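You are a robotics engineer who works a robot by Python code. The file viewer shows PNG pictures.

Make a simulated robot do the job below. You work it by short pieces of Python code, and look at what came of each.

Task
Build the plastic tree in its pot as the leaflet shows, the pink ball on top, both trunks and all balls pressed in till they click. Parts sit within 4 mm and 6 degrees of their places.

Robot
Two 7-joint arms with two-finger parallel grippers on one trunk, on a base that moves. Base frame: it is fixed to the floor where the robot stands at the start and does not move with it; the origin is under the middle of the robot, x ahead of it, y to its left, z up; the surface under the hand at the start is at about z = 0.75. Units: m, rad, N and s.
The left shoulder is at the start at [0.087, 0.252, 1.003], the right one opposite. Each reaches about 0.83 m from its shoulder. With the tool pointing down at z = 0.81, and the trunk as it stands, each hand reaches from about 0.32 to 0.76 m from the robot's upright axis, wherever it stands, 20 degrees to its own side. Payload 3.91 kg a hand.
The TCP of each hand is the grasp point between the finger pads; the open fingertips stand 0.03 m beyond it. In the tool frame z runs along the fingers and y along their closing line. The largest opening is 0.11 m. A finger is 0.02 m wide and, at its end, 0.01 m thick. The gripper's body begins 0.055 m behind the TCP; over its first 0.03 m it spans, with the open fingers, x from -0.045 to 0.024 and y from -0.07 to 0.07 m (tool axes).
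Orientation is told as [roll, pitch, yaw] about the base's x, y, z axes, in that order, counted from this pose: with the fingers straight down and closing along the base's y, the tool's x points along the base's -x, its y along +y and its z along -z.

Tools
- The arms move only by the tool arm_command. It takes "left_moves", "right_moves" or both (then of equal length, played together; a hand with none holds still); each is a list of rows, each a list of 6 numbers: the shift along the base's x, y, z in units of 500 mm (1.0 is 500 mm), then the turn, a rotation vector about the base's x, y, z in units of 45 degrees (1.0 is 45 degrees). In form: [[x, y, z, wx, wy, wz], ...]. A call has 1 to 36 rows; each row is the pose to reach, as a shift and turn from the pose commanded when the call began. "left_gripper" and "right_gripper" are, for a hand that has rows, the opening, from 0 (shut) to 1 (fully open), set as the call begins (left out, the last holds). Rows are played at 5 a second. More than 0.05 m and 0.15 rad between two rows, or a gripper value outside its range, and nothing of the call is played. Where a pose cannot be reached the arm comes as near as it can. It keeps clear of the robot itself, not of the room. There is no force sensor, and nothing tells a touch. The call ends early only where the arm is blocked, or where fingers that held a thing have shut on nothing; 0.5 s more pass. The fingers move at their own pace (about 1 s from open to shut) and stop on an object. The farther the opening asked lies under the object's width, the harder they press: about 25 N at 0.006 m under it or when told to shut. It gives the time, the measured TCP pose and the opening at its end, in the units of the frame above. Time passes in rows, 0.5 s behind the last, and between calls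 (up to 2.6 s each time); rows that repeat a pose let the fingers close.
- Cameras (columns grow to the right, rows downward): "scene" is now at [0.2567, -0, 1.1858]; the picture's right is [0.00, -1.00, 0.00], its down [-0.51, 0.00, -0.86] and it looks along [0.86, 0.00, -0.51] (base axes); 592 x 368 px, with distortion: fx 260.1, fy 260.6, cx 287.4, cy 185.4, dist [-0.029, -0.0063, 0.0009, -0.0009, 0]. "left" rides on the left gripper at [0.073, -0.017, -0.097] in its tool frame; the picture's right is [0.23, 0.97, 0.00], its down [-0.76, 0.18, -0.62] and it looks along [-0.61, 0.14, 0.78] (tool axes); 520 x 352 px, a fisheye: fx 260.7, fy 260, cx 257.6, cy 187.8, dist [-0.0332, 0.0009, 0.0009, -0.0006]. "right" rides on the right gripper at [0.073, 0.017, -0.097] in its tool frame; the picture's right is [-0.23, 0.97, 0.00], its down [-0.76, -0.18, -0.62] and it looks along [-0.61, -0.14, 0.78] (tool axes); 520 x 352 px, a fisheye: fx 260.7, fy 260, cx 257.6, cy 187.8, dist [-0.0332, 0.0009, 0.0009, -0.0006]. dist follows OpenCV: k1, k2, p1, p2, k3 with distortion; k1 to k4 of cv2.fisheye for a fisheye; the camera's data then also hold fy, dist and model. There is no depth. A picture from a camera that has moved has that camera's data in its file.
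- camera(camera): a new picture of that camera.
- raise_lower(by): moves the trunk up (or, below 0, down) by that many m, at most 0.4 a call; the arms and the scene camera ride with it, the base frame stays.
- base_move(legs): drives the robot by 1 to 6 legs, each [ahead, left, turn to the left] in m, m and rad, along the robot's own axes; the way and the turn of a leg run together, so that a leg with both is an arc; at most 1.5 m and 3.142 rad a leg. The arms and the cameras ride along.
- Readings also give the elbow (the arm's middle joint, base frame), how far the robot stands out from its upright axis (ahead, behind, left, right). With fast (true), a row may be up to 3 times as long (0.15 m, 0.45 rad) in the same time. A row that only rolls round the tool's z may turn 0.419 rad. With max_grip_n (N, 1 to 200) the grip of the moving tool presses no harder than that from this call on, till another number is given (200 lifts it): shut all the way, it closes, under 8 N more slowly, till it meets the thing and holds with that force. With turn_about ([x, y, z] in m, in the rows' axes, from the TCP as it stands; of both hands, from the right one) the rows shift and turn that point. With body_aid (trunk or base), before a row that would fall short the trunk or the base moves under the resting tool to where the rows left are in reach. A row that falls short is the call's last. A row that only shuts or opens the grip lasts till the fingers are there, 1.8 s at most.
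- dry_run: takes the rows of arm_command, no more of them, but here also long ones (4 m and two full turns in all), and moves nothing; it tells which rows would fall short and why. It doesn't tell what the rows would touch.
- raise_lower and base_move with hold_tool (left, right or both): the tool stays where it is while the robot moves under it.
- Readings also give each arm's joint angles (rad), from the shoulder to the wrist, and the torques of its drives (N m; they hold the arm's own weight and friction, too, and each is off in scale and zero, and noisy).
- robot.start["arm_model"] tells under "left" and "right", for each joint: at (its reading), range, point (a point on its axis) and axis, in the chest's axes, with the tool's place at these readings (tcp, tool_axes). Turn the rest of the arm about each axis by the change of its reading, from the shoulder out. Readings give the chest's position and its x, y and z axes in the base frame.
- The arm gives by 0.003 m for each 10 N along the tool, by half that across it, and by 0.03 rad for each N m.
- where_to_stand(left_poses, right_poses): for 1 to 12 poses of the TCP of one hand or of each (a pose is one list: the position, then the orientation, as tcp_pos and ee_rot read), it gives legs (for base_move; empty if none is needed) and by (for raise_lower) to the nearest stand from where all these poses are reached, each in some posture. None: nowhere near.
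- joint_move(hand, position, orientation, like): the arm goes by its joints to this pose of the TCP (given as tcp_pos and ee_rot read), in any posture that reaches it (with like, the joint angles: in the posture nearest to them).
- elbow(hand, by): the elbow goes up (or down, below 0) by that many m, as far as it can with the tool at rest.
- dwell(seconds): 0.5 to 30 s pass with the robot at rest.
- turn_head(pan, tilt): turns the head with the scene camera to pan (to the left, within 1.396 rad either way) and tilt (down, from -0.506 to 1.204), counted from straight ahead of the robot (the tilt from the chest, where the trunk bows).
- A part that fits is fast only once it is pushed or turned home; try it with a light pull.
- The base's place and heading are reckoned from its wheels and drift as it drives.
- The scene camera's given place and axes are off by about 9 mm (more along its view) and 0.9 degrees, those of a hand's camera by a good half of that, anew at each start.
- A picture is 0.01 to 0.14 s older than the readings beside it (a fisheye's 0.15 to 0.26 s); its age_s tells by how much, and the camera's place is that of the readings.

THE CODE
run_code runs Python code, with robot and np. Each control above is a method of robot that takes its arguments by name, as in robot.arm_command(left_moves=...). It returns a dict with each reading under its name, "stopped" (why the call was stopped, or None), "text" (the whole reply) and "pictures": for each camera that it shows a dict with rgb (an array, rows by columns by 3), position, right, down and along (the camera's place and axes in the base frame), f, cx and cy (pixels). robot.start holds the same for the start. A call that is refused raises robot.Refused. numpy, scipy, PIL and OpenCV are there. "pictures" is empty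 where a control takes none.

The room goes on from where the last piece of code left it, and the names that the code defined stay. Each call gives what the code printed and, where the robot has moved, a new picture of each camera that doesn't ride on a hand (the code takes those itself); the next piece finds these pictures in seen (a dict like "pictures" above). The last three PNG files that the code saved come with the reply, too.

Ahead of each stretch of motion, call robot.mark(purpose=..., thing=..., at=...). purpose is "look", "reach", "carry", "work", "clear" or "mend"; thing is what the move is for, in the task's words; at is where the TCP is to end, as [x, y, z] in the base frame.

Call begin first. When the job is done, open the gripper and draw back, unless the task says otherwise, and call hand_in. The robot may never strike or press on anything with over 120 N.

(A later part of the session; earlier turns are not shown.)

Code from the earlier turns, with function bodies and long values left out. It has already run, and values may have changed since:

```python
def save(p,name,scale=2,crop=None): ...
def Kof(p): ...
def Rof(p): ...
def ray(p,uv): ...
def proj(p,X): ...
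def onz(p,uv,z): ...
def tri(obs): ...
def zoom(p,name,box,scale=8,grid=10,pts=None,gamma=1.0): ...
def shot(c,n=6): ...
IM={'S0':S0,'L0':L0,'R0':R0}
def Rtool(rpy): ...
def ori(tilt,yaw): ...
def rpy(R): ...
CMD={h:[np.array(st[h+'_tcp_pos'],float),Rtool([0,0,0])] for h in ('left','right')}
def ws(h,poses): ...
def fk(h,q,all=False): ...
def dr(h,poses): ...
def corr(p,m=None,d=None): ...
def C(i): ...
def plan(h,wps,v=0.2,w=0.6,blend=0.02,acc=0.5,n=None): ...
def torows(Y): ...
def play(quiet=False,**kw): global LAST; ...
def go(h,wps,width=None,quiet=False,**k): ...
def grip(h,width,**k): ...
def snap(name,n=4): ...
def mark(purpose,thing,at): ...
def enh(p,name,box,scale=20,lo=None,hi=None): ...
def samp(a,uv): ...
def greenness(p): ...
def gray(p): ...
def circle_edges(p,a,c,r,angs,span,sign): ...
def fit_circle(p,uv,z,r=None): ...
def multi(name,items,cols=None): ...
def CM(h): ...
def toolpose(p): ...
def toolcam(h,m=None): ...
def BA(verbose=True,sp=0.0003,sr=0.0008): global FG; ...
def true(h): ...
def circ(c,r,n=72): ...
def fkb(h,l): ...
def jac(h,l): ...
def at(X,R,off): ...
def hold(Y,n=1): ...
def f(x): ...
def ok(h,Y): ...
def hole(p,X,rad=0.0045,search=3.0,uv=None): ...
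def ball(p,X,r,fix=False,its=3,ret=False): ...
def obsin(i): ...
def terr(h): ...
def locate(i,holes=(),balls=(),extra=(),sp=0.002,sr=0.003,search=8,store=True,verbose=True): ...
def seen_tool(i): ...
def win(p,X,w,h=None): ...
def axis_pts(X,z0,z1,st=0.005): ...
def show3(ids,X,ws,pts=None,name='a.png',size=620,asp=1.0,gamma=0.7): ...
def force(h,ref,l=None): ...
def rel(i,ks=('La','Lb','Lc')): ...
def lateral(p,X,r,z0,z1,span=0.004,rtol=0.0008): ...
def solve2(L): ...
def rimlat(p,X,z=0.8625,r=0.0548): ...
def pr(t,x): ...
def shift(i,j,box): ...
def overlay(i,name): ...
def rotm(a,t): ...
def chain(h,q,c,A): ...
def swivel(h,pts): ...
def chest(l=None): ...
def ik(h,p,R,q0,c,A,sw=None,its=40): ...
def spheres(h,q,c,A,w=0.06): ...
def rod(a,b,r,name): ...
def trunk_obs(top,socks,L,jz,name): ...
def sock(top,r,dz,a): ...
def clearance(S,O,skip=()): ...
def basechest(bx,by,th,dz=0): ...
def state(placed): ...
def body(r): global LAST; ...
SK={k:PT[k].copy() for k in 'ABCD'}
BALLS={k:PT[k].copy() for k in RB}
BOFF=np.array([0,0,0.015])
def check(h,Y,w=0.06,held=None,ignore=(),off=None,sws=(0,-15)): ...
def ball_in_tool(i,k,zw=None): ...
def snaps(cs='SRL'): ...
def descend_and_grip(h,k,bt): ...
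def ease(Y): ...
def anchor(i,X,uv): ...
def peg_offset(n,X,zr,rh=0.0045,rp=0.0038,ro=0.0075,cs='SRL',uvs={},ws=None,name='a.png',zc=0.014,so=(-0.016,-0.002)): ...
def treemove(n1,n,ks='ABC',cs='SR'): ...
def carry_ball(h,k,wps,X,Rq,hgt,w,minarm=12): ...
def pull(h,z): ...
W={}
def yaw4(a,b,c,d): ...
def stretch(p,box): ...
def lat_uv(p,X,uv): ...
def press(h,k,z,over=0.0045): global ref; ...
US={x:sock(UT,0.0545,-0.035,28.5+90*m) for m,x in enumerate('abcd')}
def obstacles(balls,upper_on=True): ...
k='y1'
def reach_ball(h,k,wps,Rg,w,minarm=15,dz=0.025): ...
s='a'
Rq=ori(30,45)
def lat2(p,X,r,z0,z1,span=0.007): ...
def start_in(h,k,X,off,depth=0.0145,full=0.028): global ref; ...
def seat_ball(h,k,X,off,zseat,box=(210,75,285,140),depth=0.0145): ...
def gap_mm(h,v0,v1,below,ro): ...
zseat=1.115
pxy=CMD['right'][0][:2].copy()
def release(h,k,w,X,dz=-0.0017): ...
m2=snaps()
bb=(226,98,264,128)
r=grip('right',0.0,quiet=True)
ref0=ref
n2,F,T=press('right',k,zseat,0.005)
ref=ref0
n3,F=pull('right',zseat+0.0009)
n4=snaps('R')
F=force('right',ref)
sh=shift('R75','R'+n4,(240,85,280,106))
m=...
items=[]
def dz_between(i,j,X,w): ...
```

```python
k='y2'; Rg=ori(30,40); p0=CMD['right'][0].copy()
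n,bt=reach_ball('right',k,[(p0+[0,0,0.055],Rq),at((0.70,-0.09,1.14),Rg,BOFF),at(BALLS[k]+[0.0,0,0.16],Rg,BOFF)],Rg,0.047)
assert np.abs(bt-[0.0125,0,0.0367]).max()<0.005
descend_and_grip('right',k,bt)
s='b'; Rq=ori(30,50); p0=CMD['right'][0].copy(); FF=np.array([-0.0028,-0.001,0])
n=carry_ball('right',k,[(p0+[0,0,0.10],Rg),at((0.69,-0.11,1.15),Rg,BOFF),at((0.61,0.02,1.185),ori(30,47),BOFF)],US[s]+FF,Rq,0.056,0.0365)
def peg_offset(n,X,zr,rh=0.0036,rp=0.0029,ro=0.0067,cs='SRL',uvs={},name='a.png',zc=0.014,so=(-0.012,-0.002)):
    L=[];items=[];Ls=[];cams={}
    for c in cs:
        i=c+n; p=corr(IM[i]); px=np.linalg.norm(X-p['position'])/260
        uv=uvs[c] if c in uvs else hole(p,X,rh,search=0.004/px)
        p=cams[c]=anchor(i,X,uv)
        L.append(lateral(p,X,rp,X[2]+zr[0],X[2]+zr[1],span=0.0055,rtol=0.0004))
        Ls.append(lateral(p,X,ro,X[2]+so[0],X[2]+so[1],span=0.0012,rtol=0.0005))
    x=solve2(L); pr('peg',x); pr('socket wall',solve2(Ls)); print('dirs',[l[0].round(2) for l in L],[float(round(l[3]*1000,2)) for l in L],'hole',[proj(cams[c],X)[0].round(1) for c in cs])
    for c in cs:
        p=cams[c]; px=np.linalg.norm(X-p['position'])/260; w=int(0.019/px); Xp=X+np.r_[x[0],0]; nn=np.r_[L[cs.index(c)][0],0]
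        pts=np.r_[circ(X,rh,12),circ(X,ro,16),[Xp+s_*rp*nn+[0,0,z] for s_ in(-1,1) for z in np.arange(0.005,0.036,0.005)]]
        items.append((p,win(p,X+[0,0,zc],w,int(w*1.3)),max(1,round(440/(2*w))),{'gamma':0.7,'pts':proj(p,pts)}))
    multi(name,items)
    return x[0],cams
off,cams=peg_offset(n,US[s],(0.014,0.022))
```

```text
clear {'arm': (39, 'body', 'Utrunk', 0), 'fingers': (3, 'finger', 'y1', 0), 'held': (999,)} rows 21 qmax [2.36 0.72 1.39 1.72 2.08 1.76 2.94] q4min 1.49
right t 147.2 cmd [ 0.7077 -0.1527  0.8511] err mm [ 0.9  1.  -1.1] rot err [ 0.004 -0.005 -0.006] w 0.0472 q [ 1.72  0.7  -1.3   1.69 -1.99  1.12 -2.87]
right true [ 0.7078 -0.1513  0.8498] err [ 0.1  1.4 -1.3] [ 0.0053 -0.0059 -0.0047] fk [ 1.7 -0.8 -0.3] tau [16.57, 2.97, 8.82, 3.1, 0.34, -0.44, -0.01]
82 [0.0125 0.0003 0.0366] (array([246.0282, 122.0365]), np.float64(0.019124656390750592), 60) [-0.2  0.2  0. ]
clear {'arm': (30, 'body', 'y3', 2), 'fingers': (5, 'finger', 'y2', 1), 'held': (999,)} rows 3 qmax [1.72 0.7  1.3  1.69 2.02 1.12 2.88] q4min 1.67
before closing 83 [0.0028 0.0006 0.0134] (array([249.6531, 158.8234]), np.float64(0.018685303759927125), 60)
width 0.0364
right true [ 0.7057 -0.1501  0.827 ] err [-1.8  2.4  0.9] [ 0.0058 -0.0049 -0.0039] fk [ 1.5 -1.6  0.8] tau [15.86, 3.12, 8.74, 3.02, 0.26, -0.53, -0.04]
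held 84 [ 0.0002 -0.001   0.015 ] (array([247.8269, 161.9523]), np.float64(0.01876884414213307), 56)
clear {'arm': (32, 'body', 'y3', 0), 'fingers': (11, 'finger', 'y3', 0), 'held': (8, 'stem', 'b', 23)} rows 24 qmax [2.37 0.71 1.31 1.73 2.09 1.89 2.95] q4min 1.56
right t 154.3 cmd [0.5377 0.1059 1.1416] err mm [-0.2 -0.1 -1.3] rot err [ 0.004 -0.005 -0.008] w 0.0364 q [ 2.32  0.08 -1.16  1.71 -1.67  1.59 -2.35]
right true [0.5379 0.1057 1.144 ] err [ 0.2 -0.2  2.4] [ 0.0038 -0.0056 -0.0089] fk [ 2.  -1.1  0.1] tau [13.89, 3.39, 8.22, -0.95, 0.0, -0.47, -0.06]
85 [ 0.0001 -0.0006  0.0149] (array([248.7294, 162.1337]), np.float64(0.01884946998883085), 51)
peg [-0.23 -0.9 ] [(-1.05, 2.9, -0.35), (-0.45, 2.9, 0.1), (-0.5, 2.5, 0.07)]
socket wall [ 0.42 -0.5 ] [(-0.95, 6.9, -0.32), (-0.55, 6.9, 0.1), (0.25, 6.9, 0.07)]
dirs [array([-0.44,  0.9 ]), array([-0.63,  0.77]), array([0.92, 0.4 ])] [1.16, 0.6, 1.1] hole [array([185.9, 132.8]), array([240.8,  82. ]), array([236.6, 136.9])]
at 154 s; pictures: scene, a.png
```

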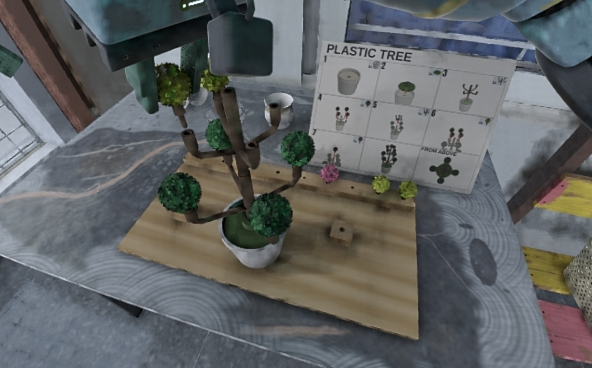

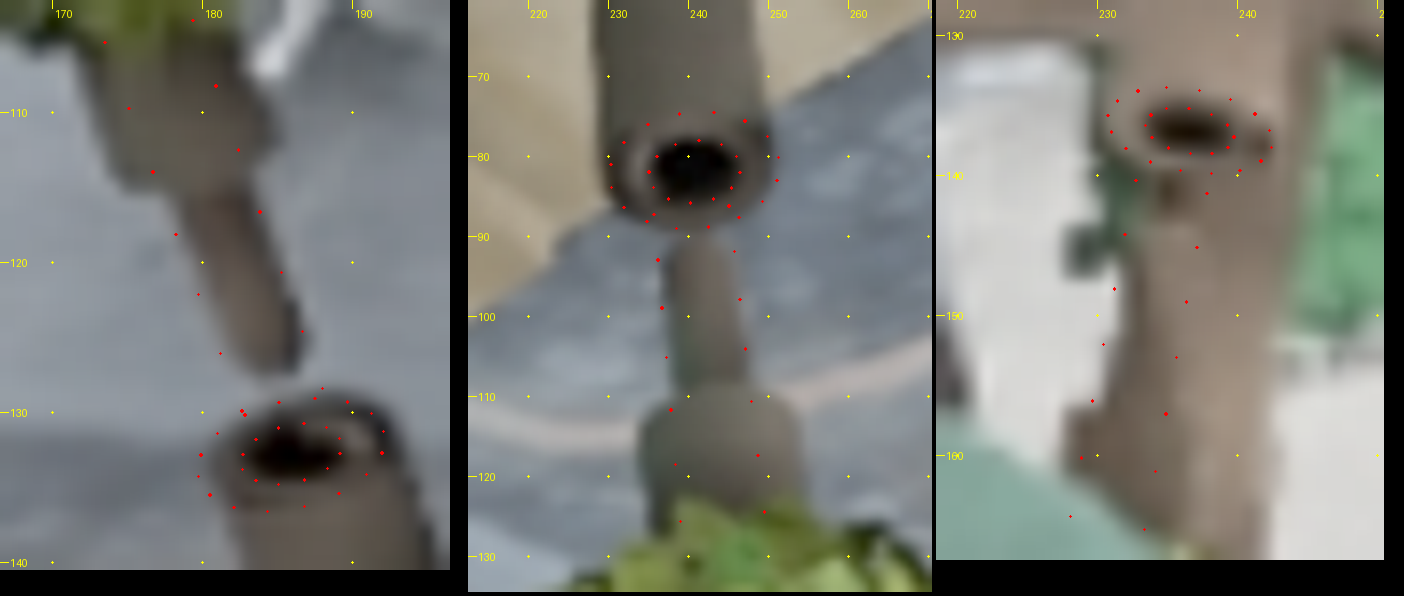

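```python
def seat_small(k,X,off,zseat,depth=0.0155,over=0.005,pullby=0.0008,w=0.047,bb=(226,92,264,132),hc=0.03):
    global ref
    n1,F=start_in('right',k,X,off,depth,CMD['right'][0][2]-zseat); ns=[n1]; done=False
    if F[2]<2.0:
        n2,F,T=press('right',k,zseat,over); ns.append(n2)
        if abs(T[2]-zseat)<0.003 and F[2]>5.5:
            n3,F3=pull('right',zseat+pullby); ns.append(n3)
            sh=shift('R'+n2,'R'+n3,(222,70,266,112)); print('socket shift under the pull',sh)
            if F3[2]<-1.0 and sh[1]>-0.8:
                play(right=np.array([[0,0,-0.004,0,0,0.]]),quiet=True); n4=snaps('R'); ns.append(n4); F=force('right',ref)
                sh=shift('R'+n2,'R'+n4,(222,70,266,112)); print('eased back',F,sh)
                if F[2]>0 and sh[1]>-0.8:
                    m=release('right',k,w,X+[0,0,hc],dz=0.0); ns.append(m); done=True
                    print('after release: socket',shift('R'+n2,'R'+m,(222,70,266,112)),'ball',shift('R'+n2,'R'+m,(225,128,275,195)))
    multi('a.png',[(stretch(IM['R'+x],bb),bb,8,{'gamma':.7,'grid':5}) for x in ns])
    print('released',done); return ns
zseat=CMD['right'][0][2]-gap_mm('right',74.5,108.5,0.030,0.0067)/1000; print(zseat)
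ns=seat_small(k,US[s],[0.0001,0.0001],zseat)
```

```text
1.113866456934713
right true [0.538  0.1057 1.127 ] err [ 0.5 -0.   0.9] [ 0.0051 -0.0052 -0.0102] fk [ 1.7 -0.9  1.5] tau [14.1, 3.12, 8.17, -0.84, 0.02, -0.41, -0.03]
F [ 0.3  0.2 -0. ]
86 (array([ 0.0002, -0.0006,  0.015 ]), (array([248.5247, 161.9141]), np.float64(0.018921683536796775), 51))
right true [0.5366 0.1063 1.1162] err [-1.   0.5  7.3] [ 0.0137 -0.0081 -0.0094] fk [ 1.5 -1.5  6.9] tau [10.08, 1.92, 3.53, 0.21, 1.2, 0.63, -0.03]
F [ 1.8  1.5 11.9]
87 (array([-0.0001, -0.0006,  0.0148]), (array([248.6581, 162.4511]), np.float64(0.018919141550367474), 48))
right true [0.5385 0.1047 1.1165] err [ 0.9 -1.   1.9] [ 0.0072 -0.0046 -0.0089] fk [ 1.8 -1.3  1.3] tau [14.62, 2.02, 8.11, -0.83, 0.15, -0.11, -0.1]
F [ 1.2  0.7 -0. ]
socket shift under the pull [0.2  0.47]
released False
at 158 s; pictures: scene, a.png
```

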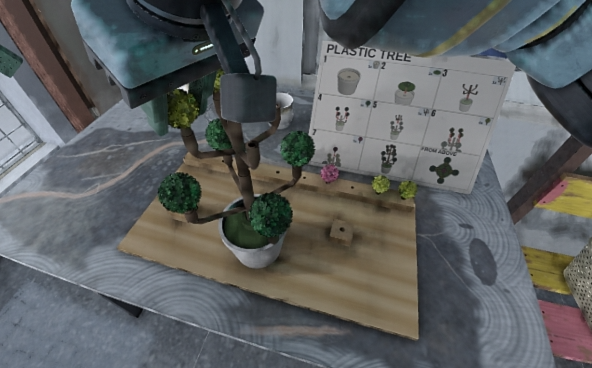

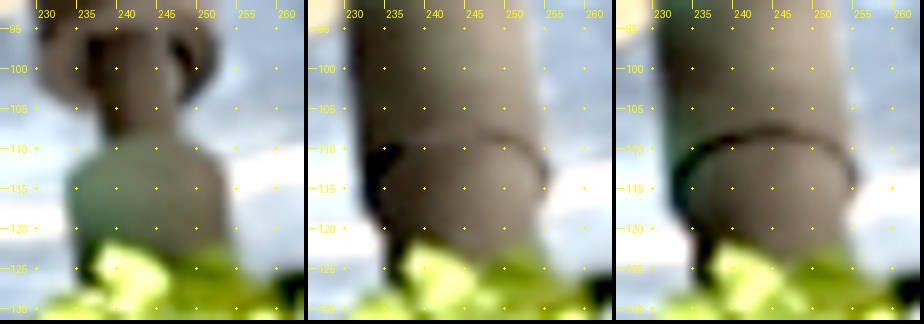

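```python
def finish_small(k,X,n2,z,w=0.047,bb=(226,92,264,132),hc=0.03,sb=(222,70,266,112)):
    ns=[n2]; done=False
    for tr in range(2):
        n3,F3=pull('right',z+0.0008*tr); sh=shift('R'+n2,'R'+n3,sb); print('socket shift under the pull',sh)
        if F3[2]<-1.2 or sh[1]<-0.8: break
    ns.append(n3)
    if F3[2]<-1.2 and sh[1]>-0.8:
        play(right=np.array([[0,0,-0.004,0,0,0.]]),quiet=True); n4=snaps('R'); ns.append(n4); F=force('right',ref)
        sh=shift('R'+n2,'R'+n4,sb); print('eased back',F,sh)
        if F[2]>0 and sh[1]>-0.8:
            m=release('right',k,w,X+[0,0,hc],dz=0.0); ns.append(m); done=True
            print('after release: socket',shift('R'+n2,'R'+m,sb),'ball',shift('R'+n2,'R'+m,(225,128,275,195)))
    multi('a.png',[(stretch(IM['R'+x],bb),bb,8,{'gamma':.7,'grid':5}) for x in ns])
    print('released',done); return ns
ns=finish_small(k,US[s],ns[1],CMD['right'][0][2]+0.001)
```

```text
right true [0.5386 0.1048 1.1166] err [ 1.  -1.   0.9] [ 0.0063 -0.0038 -0.0087] fk [ 1.9 -1.7  0.3] tau [14.46, 2.18, 8.36, -1.0, 0.02, -0.33, -0.11]
F [ 0.5 -0.2 -0.4]
socket shift under the pull [0.23 0.55]
right true [0.5375 0.1056 1.1173] err [-0.1 -0.1  0.8] [ 0.0059 -0.0014 -0.0082] fk [ 1.6  0.8 -1.8] tau [15.38, 2.32, 9.35, -1.04, -0.34, -0.61, -0.08]
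F [-0.1 -1.  -3. ]
socket shift under the pull [0.29 0.65]
eased back [-0.  -0.7  5.6] [0.27 0.6 ]
width 0.0474 [ 0.1 -0.1  0.1]
after release: socket [0.14 3.17] ball [0.34 5.49]
released True
at 160 s; pictures: scene, a.png
```

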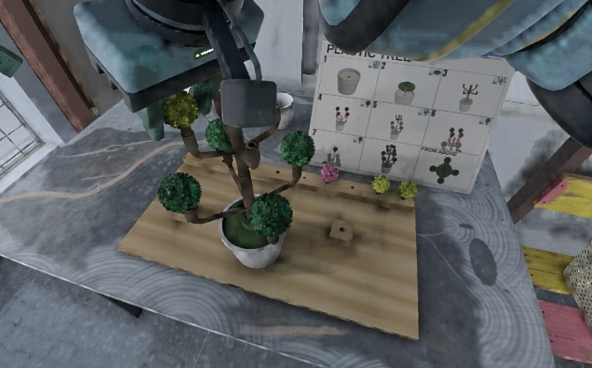

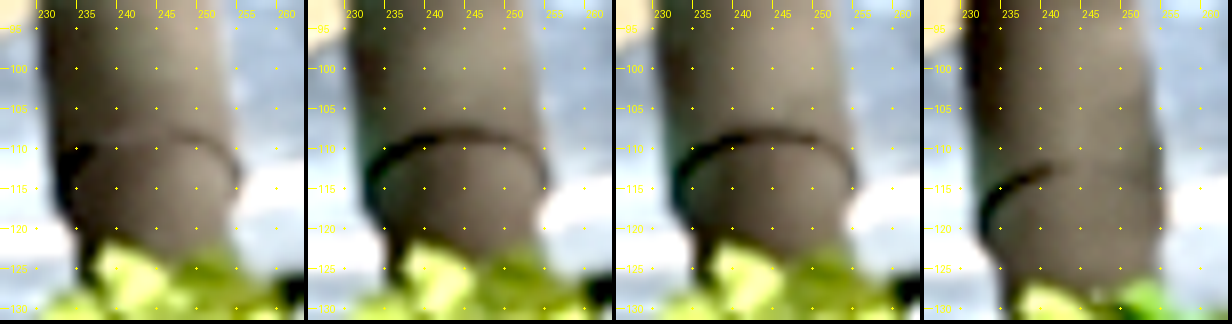

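```python
k='y3'; Rg=ori(30,40); p0=CMD['right'][0].copy()
n,bt=reach_ball('right',k,[(p0+[0,0,0.07],Rq),at((0.665,-0.11,1.15),Rg,BOFF),at(BALLS[k]+[0.0,0,0.14],Rg,BOFF)],Rg,0.047)
assert np.abs(bt-[0.0125,0,0.0367]).max()<0.005
descend_and_grip('right',k,bt+[0,0.0006,0])
s='d'; Rq=ori(30,55); p0=CMD['right'][0].copy()
n=carry_ball('right',k,[(p0+[0,0,0.08],Rg),at((0.67,-0.12,1.15),ori(30,45),BOFF)],US[s]+FF,Rq,0.0565,0.0365)
off,cams=peg_offset(n,US[s],(0.014,0.022),cs='SR')
```

```text
clear {'arm': (42, 'body', 'y2', 0), 'fingers': (3, 'finger', 'y2', 0), 'held': (999,)} rows 24 qmax [2.41 0.88 1.38 1.8  2.02 1.83 3.  ] q4min 1.64
right t 165.4 cmd [ 0.691  -0.2079  0.8512] err mm [ 0.3  1.3 -0.4] rot err [-0.001 -0.003 -0.006] w 0.0474 q [ 1.68  0.85 -1.25  1.76 -1.94  1.1  -2.95]
right true [ 0.6909 -0.2054  0.8528] err [-0.1  2.4  1.7] [ 0.0001 -0.0025 -0.0064] fk [1.8 1.8 1. ] tau [14.37, 4.75, 8.98, 2.37, 0.39, -0.62, -0.08]
93 [ 0.0136 -0.0007  0.036 ] (array([243.7199, 121.2278]), np.float64(0.018910766652264252), 61) [-0.5 -1.3  0. ]
clear {'arm': (30, 'body', 'y4', 2), 'fingers': (5, 'finger', 'y3', 1), 'held': (999,)} rows 3 qmax [1.67 0.85 1.25 1.77 1.97 1.1  2.97] q4min 1.75
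before closing 94 [ 0.0001 -0.0004  0.015 ] (array([249.0551, 162.0327]), np.float64(0.018787174298728216), 63)
width 0.0365
right true [ 0.6901 -0.2083  0.8266] err [-0.6 -0.1  0.5] [-0.0007 -0.004  -0.0061] fk [2.1 0.5 0.8] tau [14.71, 4.66, 8.56, 2.98, 0.29, -0.54, -0.05]
held 95 [-0.0007 -0.0007  0.0145] (array([248.8299, 163.8424]), np.float64(0.018778997419185938), 65)
clear {'arm': (32, 'body', 'y4', 0), 'fingers': (11, 'finger', 'y4', 0), 'held': (9, 'stem', 'd', 19)} rows 21 qmax [2.36 0.87 1.28 1.82 2.03 1.78 3.  ] q4min 1.64
right t 172.0 cmd [0.5911 0.0119 1.1415] err mm [ 0.3  0.7 -0.5] rot err [ 0.011 -0.004 -0.002] w 0.0365 q [ 2.24  0.32 -1.1   1.74 -1.59  1.58 -2.65]
right true [0.5905 0.0136 1.1436] err [-0.6  1.7  2.1] [ 0.0097 -0.0042 -0.0042] fk [-0.2  0.8  0.1] tau [15.06, 2.11, 7.97, -0.56, 0.12, -0.53, -0.06]
96 [-0.0007 -0.0007  0.0144] (array([248.731 , 164.0083]), np.float64(0.018756046591922763), 52)
peg [-2.97  0.35] [(0.55, 2.6, -0.0), (2.3, 3.1, 0.0)]
socket wall [-1.59 -1.31] [(-1.2, 6.7, -0.0), (0.15, 7.0, 0.0)]
dirs [array([-0.07,  1.  ]), array([-0.69,  0.72])] [1.25, 0.6] hole [array([272.9, 105.7]), array([237.4,  81.9])]
at 172 s; pictures: scene, a.png
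```

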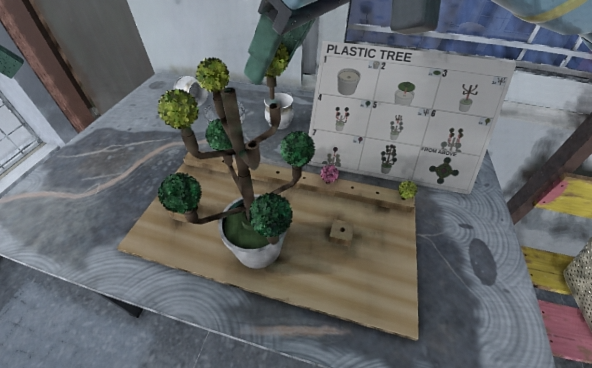

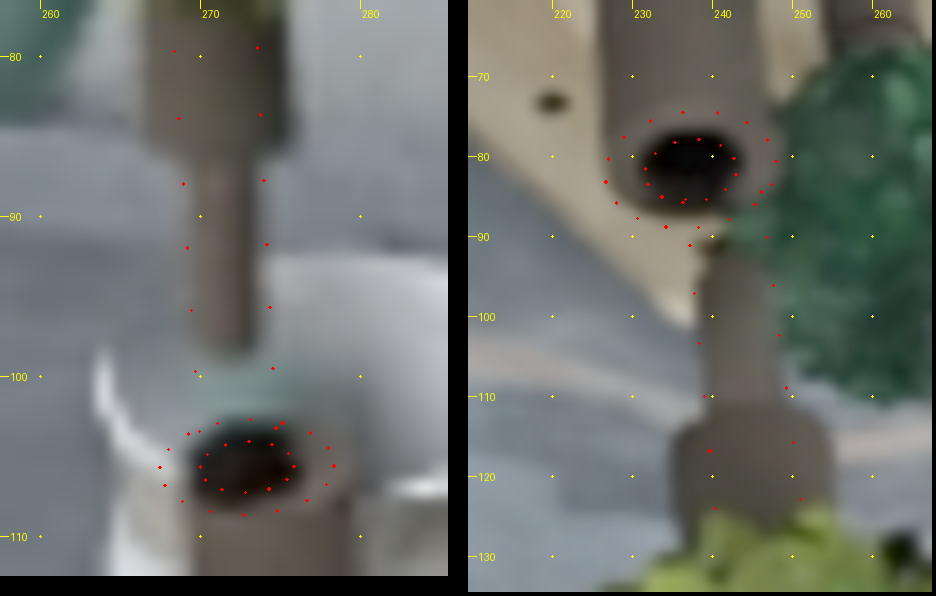

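```python
X=US[s]
for c in 'SRL': snap(c+n,10)
pS=anchor('S'+n,X,(274.3,105.7)); pR=anchor('R'+n,X,(237.6,80.8))
print('S wall',[np.round(np.array(lateral(pS,X,0.0068,X[2]+a,X[2]+b,span=0.002)[1:3])*1000,2) for a,b in((-0.008,-0.002),(-0.016,-0.008))],'peg',np.array(lat2(pS,X,0.0029,0.014,0.024)[1:3])*1000,'collar',np.array(lat2(pS,X,0.0056,0.031,0.038)[1:3])*1000)
print('R wall',np.array(lateral(pR,X,0.0068,X[2]-0.01,X[2]-0.001,span=0.002)[1:3])*1000,'peg',np.array(lat2(pR,X,0.0029,0.014,0.022)[1:3])*1000,'collar',np.array(lat2(pR,X,0.0056,0.030,0.034)[1:3])*1000)
def overlay_fit(cs,X,o,name='a.png',L=0.0165,rc=0.0056,rp=0.0029,ro=0.0068):
    items=[]
    for p in cs:
        px=np.linalg.norm(X-p['position'])/260; w=int(0.014/px); Xp=X+np.array(o)/1000
        pts=np.r_[circ(X,ro,20),circ(Xp,rc,20),circ(Xp-[0,0,L-0.001],rp,10),circ(Xp-[0,0,L],rp-0.001,8)]
        b_=win(p,X+[0,0,0.016],w,int(w*1.8)); items.append((stretch(p,b_),b_,max(1,round(460/(2*w))),{'gamma':0.8,'grid':0,'pts':proj(p,pts)}))
    multi(name,items)
overlay_fit([pS,pR],X,(-0.8,2.2,28.6))
```

```text
S wall [array([-0.1 ,  6.85]), array([-0.1,  6.9])] peg [2.2  2.65] collar [2.25 5.3 ]
R wall [-0.1  7. ] peg [2.1  3.05] collar [1.95 5.8 ]
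at 172 s; pictures: a.png
```

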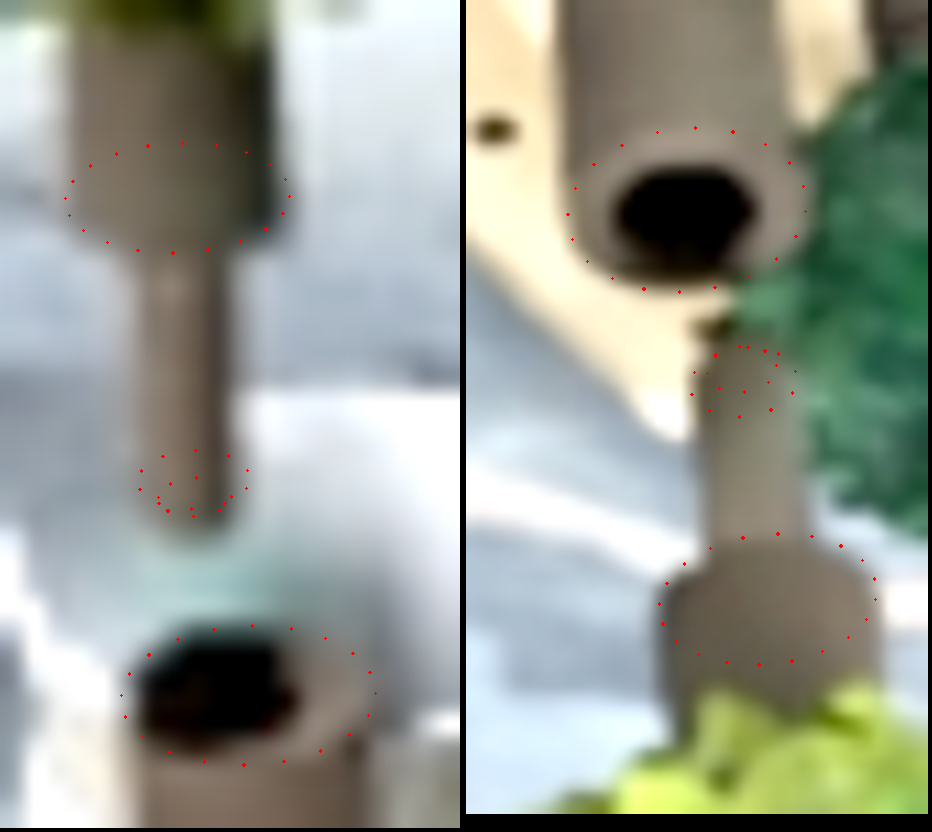

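```python
def seat_small(k,X,off,zseat,depth=0.0155,over=0.005,pullby=0.001,**kw):
    n1,F=start_in('right',k,X,off,depth,CMD['right'][0][2]-zseat); ns=[n1]
    if F[2]<2.0:
        n2,F,T=press('right',k,zseat,over); ns.append(n2)
        if abs(T[2]-zseat)<0.003 and F[2]>5.5:
            z0_=0.5*zseat+0.5*(zseat-over+F[2]*0.00055)
            return finish_small(k,X,n2,z0_+pullby,**kw)
    bb=(216,75,274,132); multi('a.png',[(stretch(IM['R'+x],bb),bb,8,{'gamma':.7,'grid':5}) for x in ns]); print('not finished')
    return ns
ns=seat_small(k,US[s],[-0.0008,0.00225],1.1145)
```

```text
right true [0.5911 0.0103 1.1271] err [-0.8  0.6  1.1] [ 0.0022 -0.0042 -0.0062] fk [ 0.4  0.4 -0.1] tau [14.98, 2.36, 8.38, -0.27, -0.03, -0.48, -0.02]
F [-0.1  0.5 -0.5]
97 (array([-0.0007, -0.0009,  0.0144]), (array([248.3402, 164.0777]), np.float64(0.018830059195166747), 47))
right true [0.5905 0.0098 1.1144] err [-1.4  0.1  4.9] [ 0.009  -0.0096 -0.0067] fk [1.4 0.3 4.5] tau [11.06, 1.25, 3.48, -0.38, 0.49, 0.63, -0.06]
F [-0.2 -0.1 11.4]
98 (array([-0.0006, -0.0008,  0.0145]), (array([248.643 , 163.7182]), np.float64(0.018899985766289814), 45))
right true [0.592  0.011  1.1169] err [0.  1.3 0.7] [ 0.002  -0.0039 -0.0047] fk [ 0.8  0.7 -1.7] tau [16.98, 2.06, 8.79, -1.11, -0.34, -0.48, 0.0]
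F [-0.9  0.3 -2.5]
socket shift under the pull [0.09 0.62]
eased back [-1.2  0.4  2.8] [0.09 1.06]
width 0.0465 [ 1.2 -0.3 -0.4]
after release: socket [3.14 2.28] ball [4.63 4.34]
released True
at 177 s; pictures: scene, a.png
```

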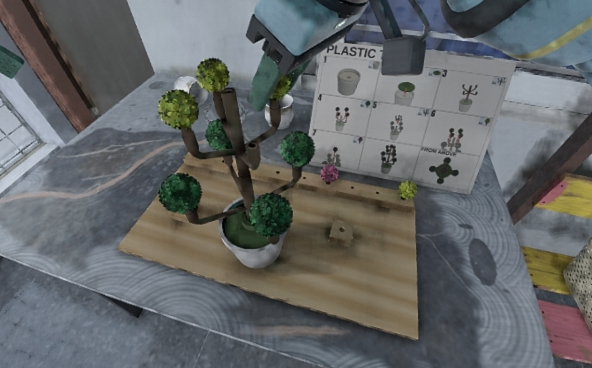

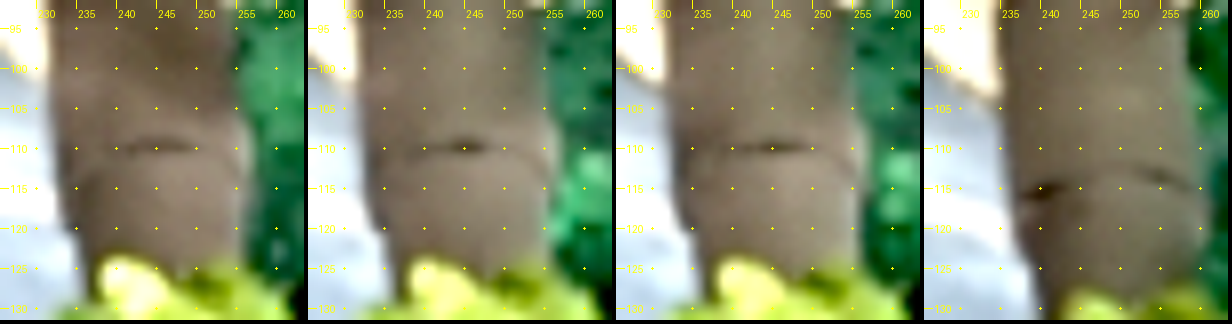

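```python
k='y4'; Rg=ori(30,25); p0=CMD['right'][0].copy(); BALLS['y3']=p0+Rq@[0,0.002,0.013]
n,bt=reach_ball('right',k,[(p0+[0,0,0.055],Rq),at((0.66,-0.18,1.10),ori(30,33),BOFF),at(BALLS[k]+[0.0,0,0.13],Rg,BOFF)],Rg,0.047)
assert np.abs(bt-[0.0125,0,0.0367]).max()<0.005
descend_and_grip('right',k,bt+[0,0.0006,0])
s='c'; Rq=ori(30,55); p0=CMD['right'][0].copy()
n=carry_ball('right',k,[(p0+[0,0,0.07],Rg),at((0.615,-0.13,1.15),ori(30,42),BOFF)],US[s]+[-0.0025,-0.0008,0],Rq,0.0568,0.0365)
off,cams=peg_offset(n,US[s],(0.014,0.022))
```

```text
clear {'arm': (42, 'body', 'y3', 0), 'fingers': (3, 'finger', 'y3', 0), 'held': (999,)} rows 21 qmax [2.29 0.98 1.19 1.92 2.19 1.81 2.83] q4min 1.71
right t 181.7 cmd [ 0.6735 -0.2615  0.8512] err mm [-0.5  1.   0.8] rot err [ 0.006 -0.004 -0.   ] w 0.0465 q [ 1.67  1.   -1.28  1.89 -2.04  1.1  -2.66]
right true [ 0.6723 -0.2609  0.8537] err [-1.2  0.6  2.5] [ 0.0051 -0.005  -0.0017] fk [-0.7  0.3  0.5] tau [12.85, 4.63, 8.84, 2.4, 0.1, -0.46, 0.03]
102 [ 0.0139 -0.0012  0.0359] (array([242.76  , 121.0172]), np.float64(0.01864834143474298), 60) [-0.9 -1.7  0. ]
clear {'arm': (42, 'body', 'y4', 2), 'fingers': (5, 'finger', 'y4', 1), 'held': (999,)} rows 3 qmax [1.67 0.99 1.28 1.88 2.08 1.1  2.67] q4min 1.86
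before closing 103 [ 0.0034 -0.0006  0.013 ] (array([246.8677, 158.6424]), np.float64(0.018639641808317058), 62)
width 0.0363
right true [ 0.6717 -0.2624  0.8275] err [-1.5 -0.1  1.3] [ 0.0065 -0.0036 -0.0009] fk [-0.1 -0.4 -0.2] tau [12.98, 5.36, 8.68, 2.57, 0.14, -0.5, -0.02]
held 104 [-0.0007  0.      0.0146] (array([250.2303, 163.4791]), np.float64(0.018868302919382744), 52)
clear {'arm': (80, 'body', 'y3', 21), 'fingers': (29, 'finger', 'Utrunk', 22), 'held': (9, 'stem', 'c', 21)} rows 23 qmax [2.44 1.01 1.37 1.98 2.1  1.8  2.77] q4min 1.85
right t 188.6 cmd [0.5173 0.0315 1.1414] err mm [ 0.6  1.1 -0.1] rot err [ 0.002 -0.003 -0.009] w 0.0363 q [ 2.3   0.3  -1.11  1.94 -1.55  1.59 -2.4 ]
right true [0.5156 0.0333 1.1429] err [-1.7  1.8  1.5] [ 0.0051 -0.0012 -0.0088] fk [-0.5  1.  -1.1] tau [13.66, 1.62, 7.7, -1.61, 0.0, -0.44, 0.0]
105 [-0.0007 -0.      0.0146] (array([250.112 , 163.4604]), np.float64(0.018714931447942527), 47)
peg [-0.66  1.31] [(1.55, 2.8, 0.14), (1.35, 3.1, -0.05), (-0.45, 2.8, -0.15)]
socket wall [-0.09 -0.79] [(-0.55, 6.9, 0.21), (-0.6, 7.1, -0.09), (-0.5, 6.9, -0.21)]
dirs [array([-0.18,  0.98]), array([-0.69,  0.72]), array([0.97, 0.26])] [1.02, 0.6, 1.32] hole [array([251.3, 144.5]), array([239. ,  83.3]), array([197.4, 151.5])]
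at 189 s; pictures: scene, a.png
```

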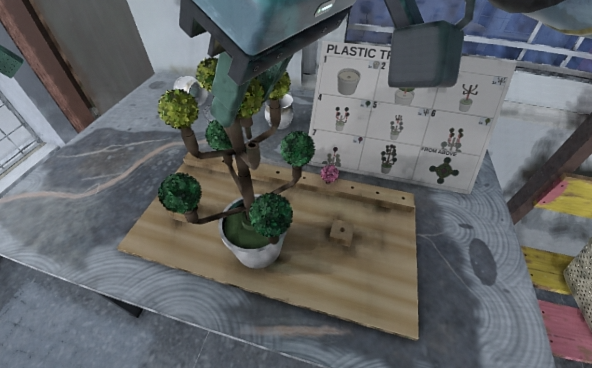

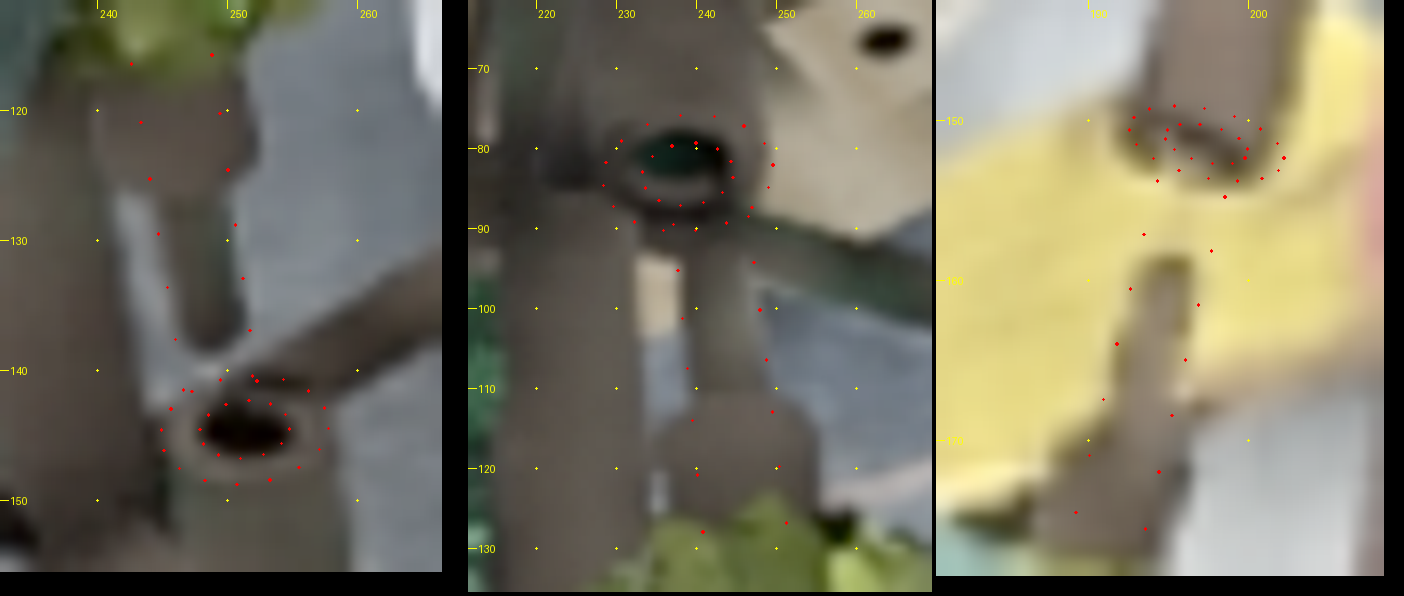

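```python
ns=seat_small(k,US[s],[-0.0006,0.002],1.1145,pullby=0.0012)
```

```text
right true [0.5166 0.03   1.126 ] err [-1.3  0.4  0.1] [ 0.0048 -0.0007 -0.008 ] fk [ 0.1  0.5 -0.3] tau [13.46, 2.3, 7.63, -1.3, -0.04, -0.43, -0.02]
F [-0.1  0.5  0.1]
106 (array([-0.0006,  0.0001,  0.0147]), (array([250.2581, 163.2148]), np.float64(0.01872329070776322), 47))
right true [0.5181 0.0303 1.1153] err [0.2 0.8 5.8] [ 0.0102 -0.0045 -0.0099] fk [-0.7  0.5  5.3] tau [9.89, 2.17, 3.8, -0.23, 0.5, 0.43, -0.07]
F [-0.3  0.7 10.2]
107 (array([-0.0007, -0.    ,  0.0146]), (array([250.1261, 163.5305]), np.float64(0.01863289840505005), 48))
right true [0.5171 0.0307 1.1166] err [-0.7  1.2  0.6] [ 0.0086 -0.0008 -0.0099] fk [ 0.8  1.  -1.7] tau [14.78, 1.58, 8.27, -1.68, -0.16, -0.35, -0.12]
F [ 0.3  0.4 -2.2]
socket shift under the pull [0.2  0.18]
eased back [ 0.3 -0.5  5.8] [0.43 0.4 ]
width 0.0473 [ 0.5 -0.4 -0.1]
after release: socket [-0.25  1.65] ball [0.06 6.26]
released True
at 193 s; pictures: scene, a.png
```

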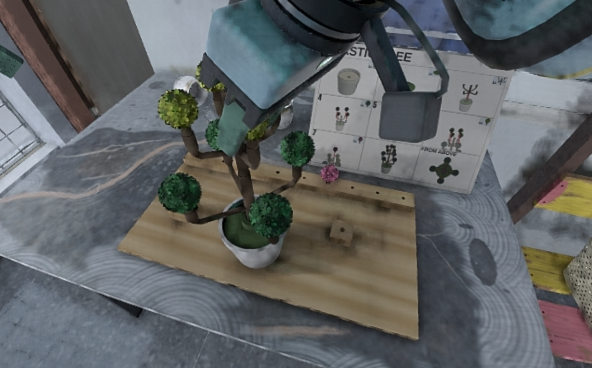

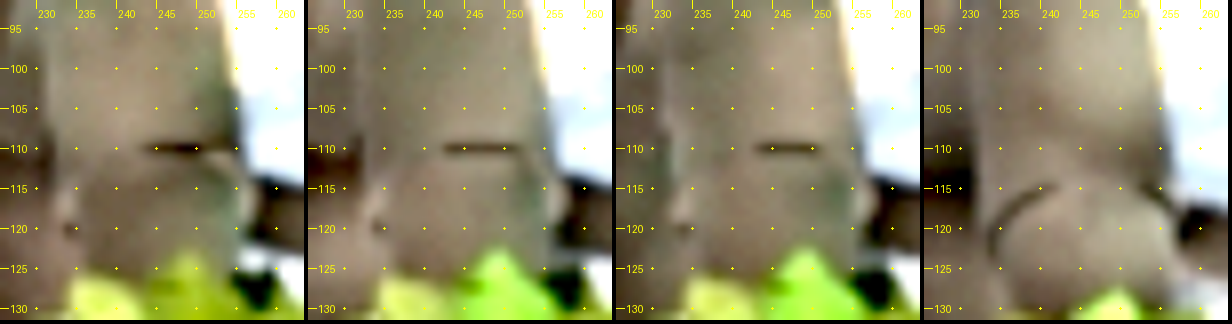

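```python
k='pink'; Rg=ori(30,42); p0=CMD['right'][0].copy(); BALLS['y4']=p0+Rq@[0,0.0,0.013]
Y=ease(plan('right',[(p0+[0,0,0.06],Rq),at((0.67,-0.085,1.15),Rg,BOFF),at(BALLS[k]+[0.004,-0.006,0.19],Rg,BOFF),at(BALLS[k]+[0,0,0.05],Rg,BOFF),at(BALLS[k]+[0,0,0.025],Rg,BOFF)],v=0.17,acc=0.28,blend=0.03))
res=check('right',Y,0.05); assert res['arm'][0]>=15 and res['fingers'][0]>=1
mark('reach','pink ball',at(BALLS[k],Rg,BOFF)[0])
play(right=Y,right_w=0.051)
n=snaps(); bt,b=ball_in_tool('R'+n,k,BALLS[k][2]); print(n,bt,b); nfree=n
assert np.abs(bt-[0.0125,0,0.0367]).max()<0.005
res=check('right',plan('right',[at(BALLS[k],Rg,BOFF)]),0.051,sws=(0,)); assert res['arm'][0]>=12
descend_and_grip('right',k,bt+[0,0.0006,0])
UT=np.array([0.5712,0.0648,1.1073]); Rq=ori(30,55); p0=CMD['right'][0].copy()
n=carry_ball('right',k,[(p0+[0,0,0.05],Rg),(p0+[0.004,-0.006,0.18],Rg),at((0.70,-0.06,1.19),ori(30,46),BOFF)],UT+[-0.002,-0.002,0],Rq,0.059,0.04)
off,cams=peg_offset(n,UT,(0.014,0.022),ro=0.0075,rp=0.003)
```

```text
clear {'arm': (36, 'body', 'g3', 16), 'fingers': (6, 'finger', 'y4', 0), 'held': (999,)} rows 21 qmax [2.37 0.57 1.41 1.99 2.1  1.83 2.93] q4min 1.57
right t 197.9 cmd [ 0.7234 -0.0971  0.8525] err mm [ 1.9  1.1 -1.5] rot err [ 0.004 -0.001 -0.002] w 0.0514 q [ 1.77  0.55 -1.34  1.56 -1.99  1.12 -2.86]
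111 [ 0.0126 -0.0002  0.0366] (array([245.0807, 122.1893]), np.float64(0.019716115061066828), 63)
clear {'arm': (41, 'body', 'pink', 2), 'fingers': (6, 'finger', 'pink', 1), 'held': (999,)} rows 3 qmax [1.76 0.55 1.35 1.57 2.02 1.12 2.87] q4min 1.55
before closing 112 [0.0027 0.0003 0.0134] (array([248.9464, 159.0891]), np.float64(0.01940615432536029), 59)
width 0.0383
right true [ 0.7232 -0.0956  0.8271] err [ 0.   1.2 -0.4] [ 0.0027 -0.0014 -0.0032] fk [ 1.7  0.3 -0.5] tau [16.89, 2.02, 8.46, 2.93, 0.27, -0.53, -0.03]
held 113 [ 0.0004 -0.0008  0.0151] (array([248.039 , 161.5865]), np.float64(0.019873537719538828), 55)
clear {'arm': (36, 'body', 'g3', 4), 'fingers': (38, 'finger', 'y2', 22), 'held': (11, 'stem', 'Utrunk', 21)} rows 23 qmax [2.4  0.56 1.35 1.66 2.11 1.87 2.94] q4min 1.36
right t 205.0 cmd [0.5649 0.0567 1.1793] err mm [ 1.   0.6 -0.5] rot err [ 0.01   0.001 -0.003] w 0.0383 q [ 2.35  0.2  -1.11  1.66 -1.54  1.6  -2.57]
right true [0.5633 0.0576 1.1781] err [-1.6  0.9 -1.2] [ 0.0081  0.0026 -0.0037] fk [ 0.5  1.1 -1.4] tau [14.62, 3.0, 7.82, -1.12, 0.12, -0.45, -0.1]
114 [ 0.0002 -0.001   0.0149] (array([247.7549, 162.1041]), np.float64(0.019889312887659903), 59)
peg [0.11 0.07] [(-1.05, 3.4, -1.09), (0.3, 2.9, 0.32), (0.85, 2.8, 0.72)]
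socket wall [-0.14 -0.65] [(-0.35, 7.9, 0.25), (-0.45, 7.8, -0.08), (-0.55, 7.5, -0.16)]
dirs [array([-0.25,  0.97]), array([-0.7 ,  0.71]), array([0.91, 0.41])] [1.13, 0.6, 1.25] hole [array([227.4,  92.2]), array([239.4,  81.7]), array([230.4, 180.6])]
at 205 s; pictures: scene, a.png
```

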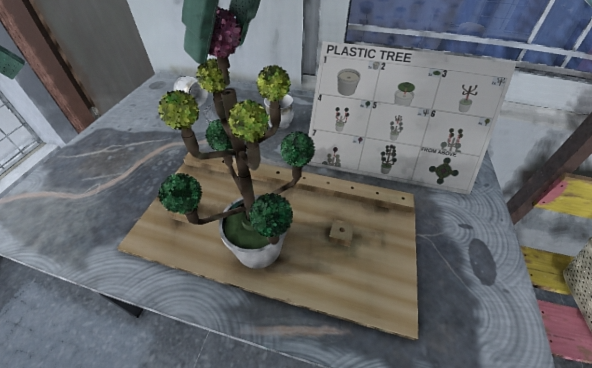

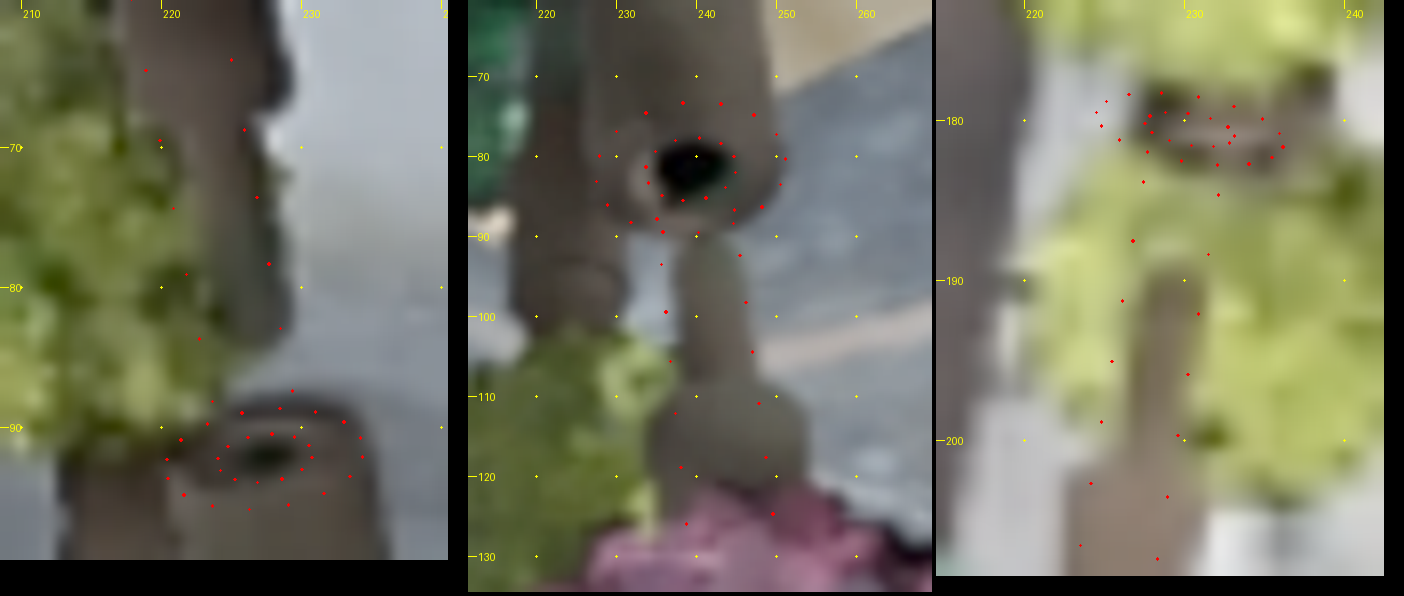

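```python
for c in 'SRL': snap(c+n,10)
bx={'S':(210,55,244,108),'R':(217,56,263,128),'L':(214,160,248,213)}
multi('a.png',[(stretch(IM[c+n],bx[c]),bx[c],{'S':19,'R':14,'L':19}[c],{'gamma':0.9,'grid':5}) for c in 'SRL'])
multi('b.png',[(stretch(IM['L'+m_],bx['L']),bx['L'],10,{'gamma':0.9,'grid':5}) for m_ in ('82','93','102',nfree,n)])
print(shift('L93','L'+n,(205,130,265,176)),shift('L82','L'+n,(225,45,275,125)))
```

```text
[0.16 0.2 ] [-0.12  0.05]
at 205 s; pictures: a.png, b.png
```

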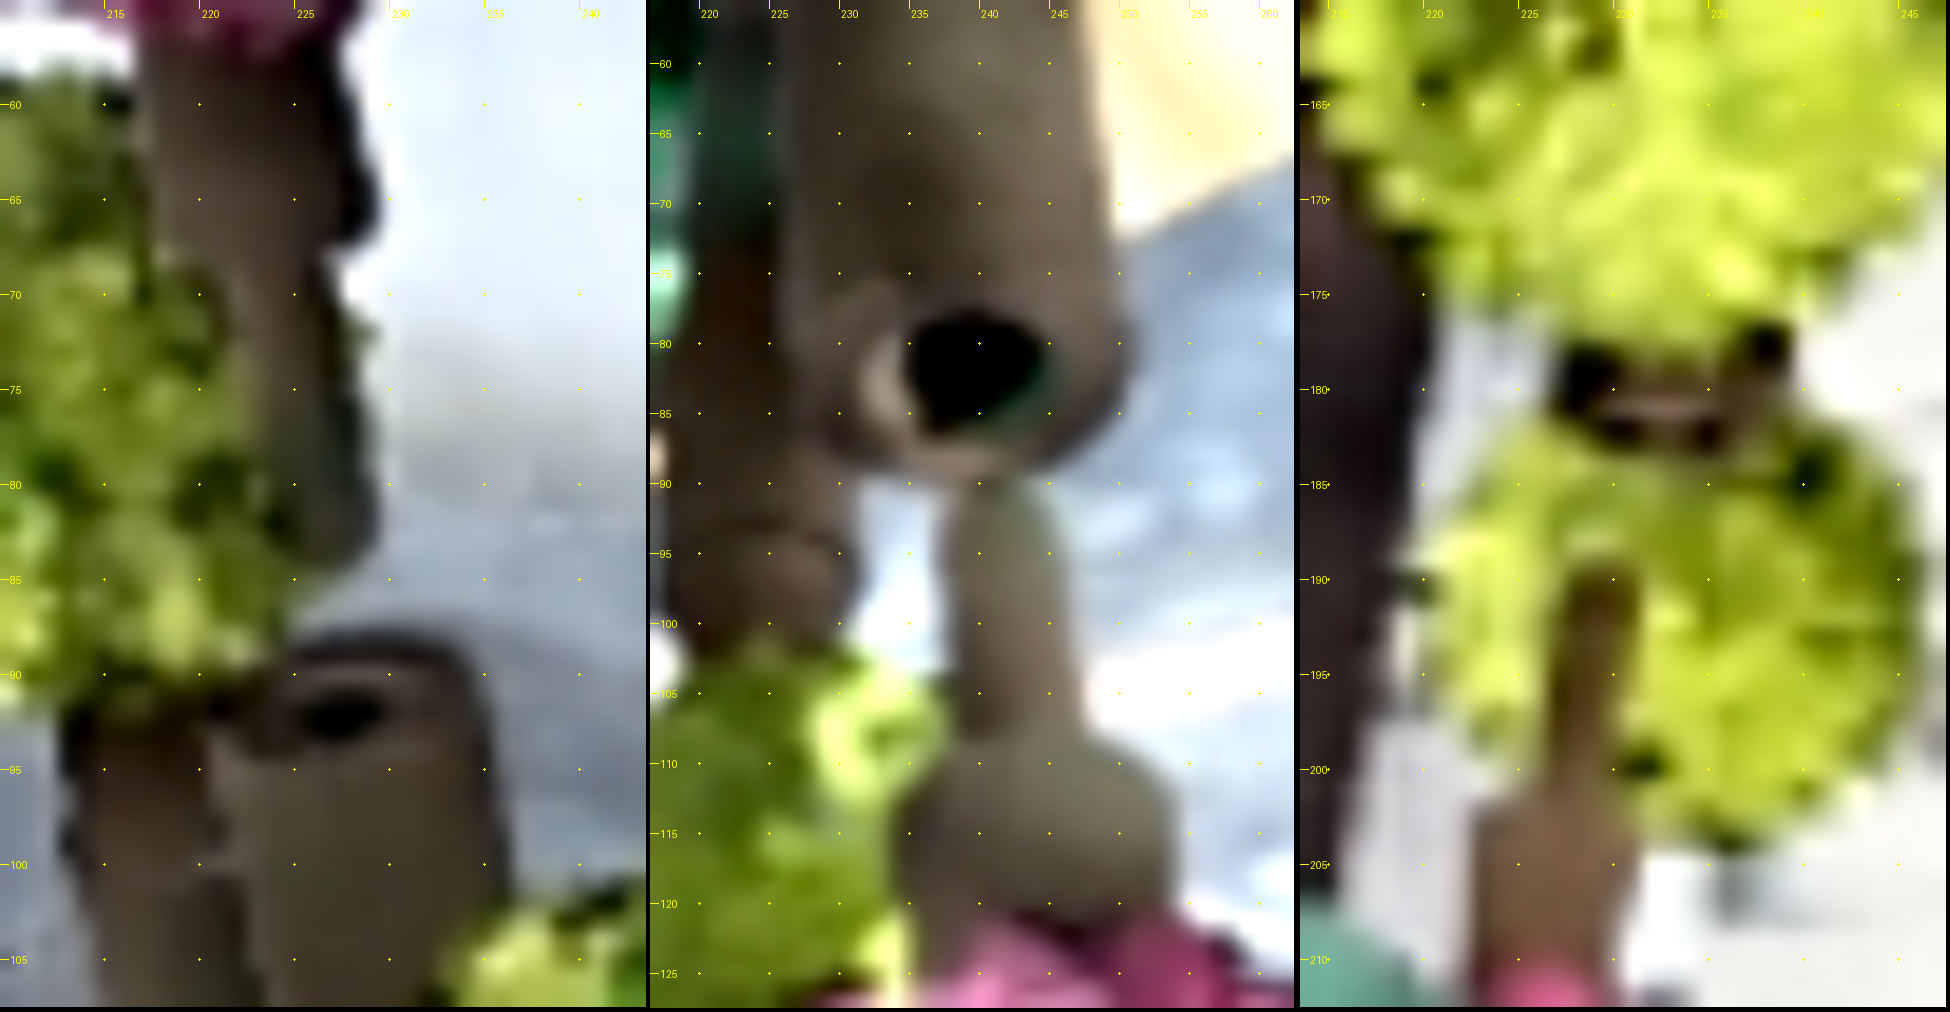

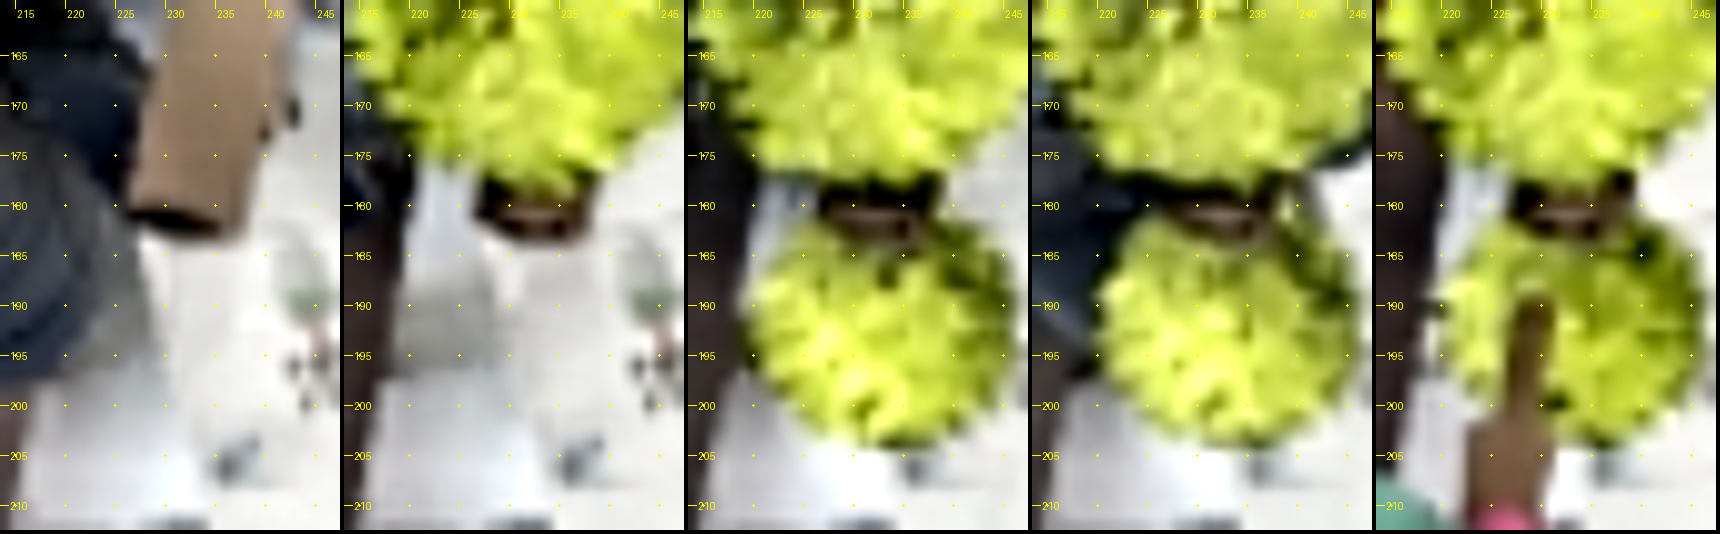

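```python
cams={c:anchor(c+n,UT,uv) for c,uv in {'S':(227.8,91.5),'R':(238.5,81.8),'L':(232.5,181.3)}.items()}
x1=solve2([lat_uv(cams[c],UT,uv) for c,uv in {'S':(225.4,76),'R':(242.1,100),'L':(228.65,195)}.items()]); pr('peg',x1)
x2=solve2([lat_uv(cams[c],UT,uv) for c,uv in {'S':(222.8,62),'R':(243.75,116),'L':(226.9,205)}.items()]); pr('collar',x2)
overlay_fit([cams[c] for c in 'SRL'],UT,np.r_[(x1[0]+x2[0])*500,28.3],L=0.018,ro=0.0076)
```

```text
peg [-1.95 -0.71] [(-0.55, 17.1, -0.34), (0.96, 16.1, 0.11), (-1.85, 18.8, 0.22)]
collar [-1.94 -0.81] [(-0.59, 31.3, -0.27), (0.86, 28.5, 0.09), (-1.92, 31.8, 0.18)]
at 205 s; pictures: a.png
```

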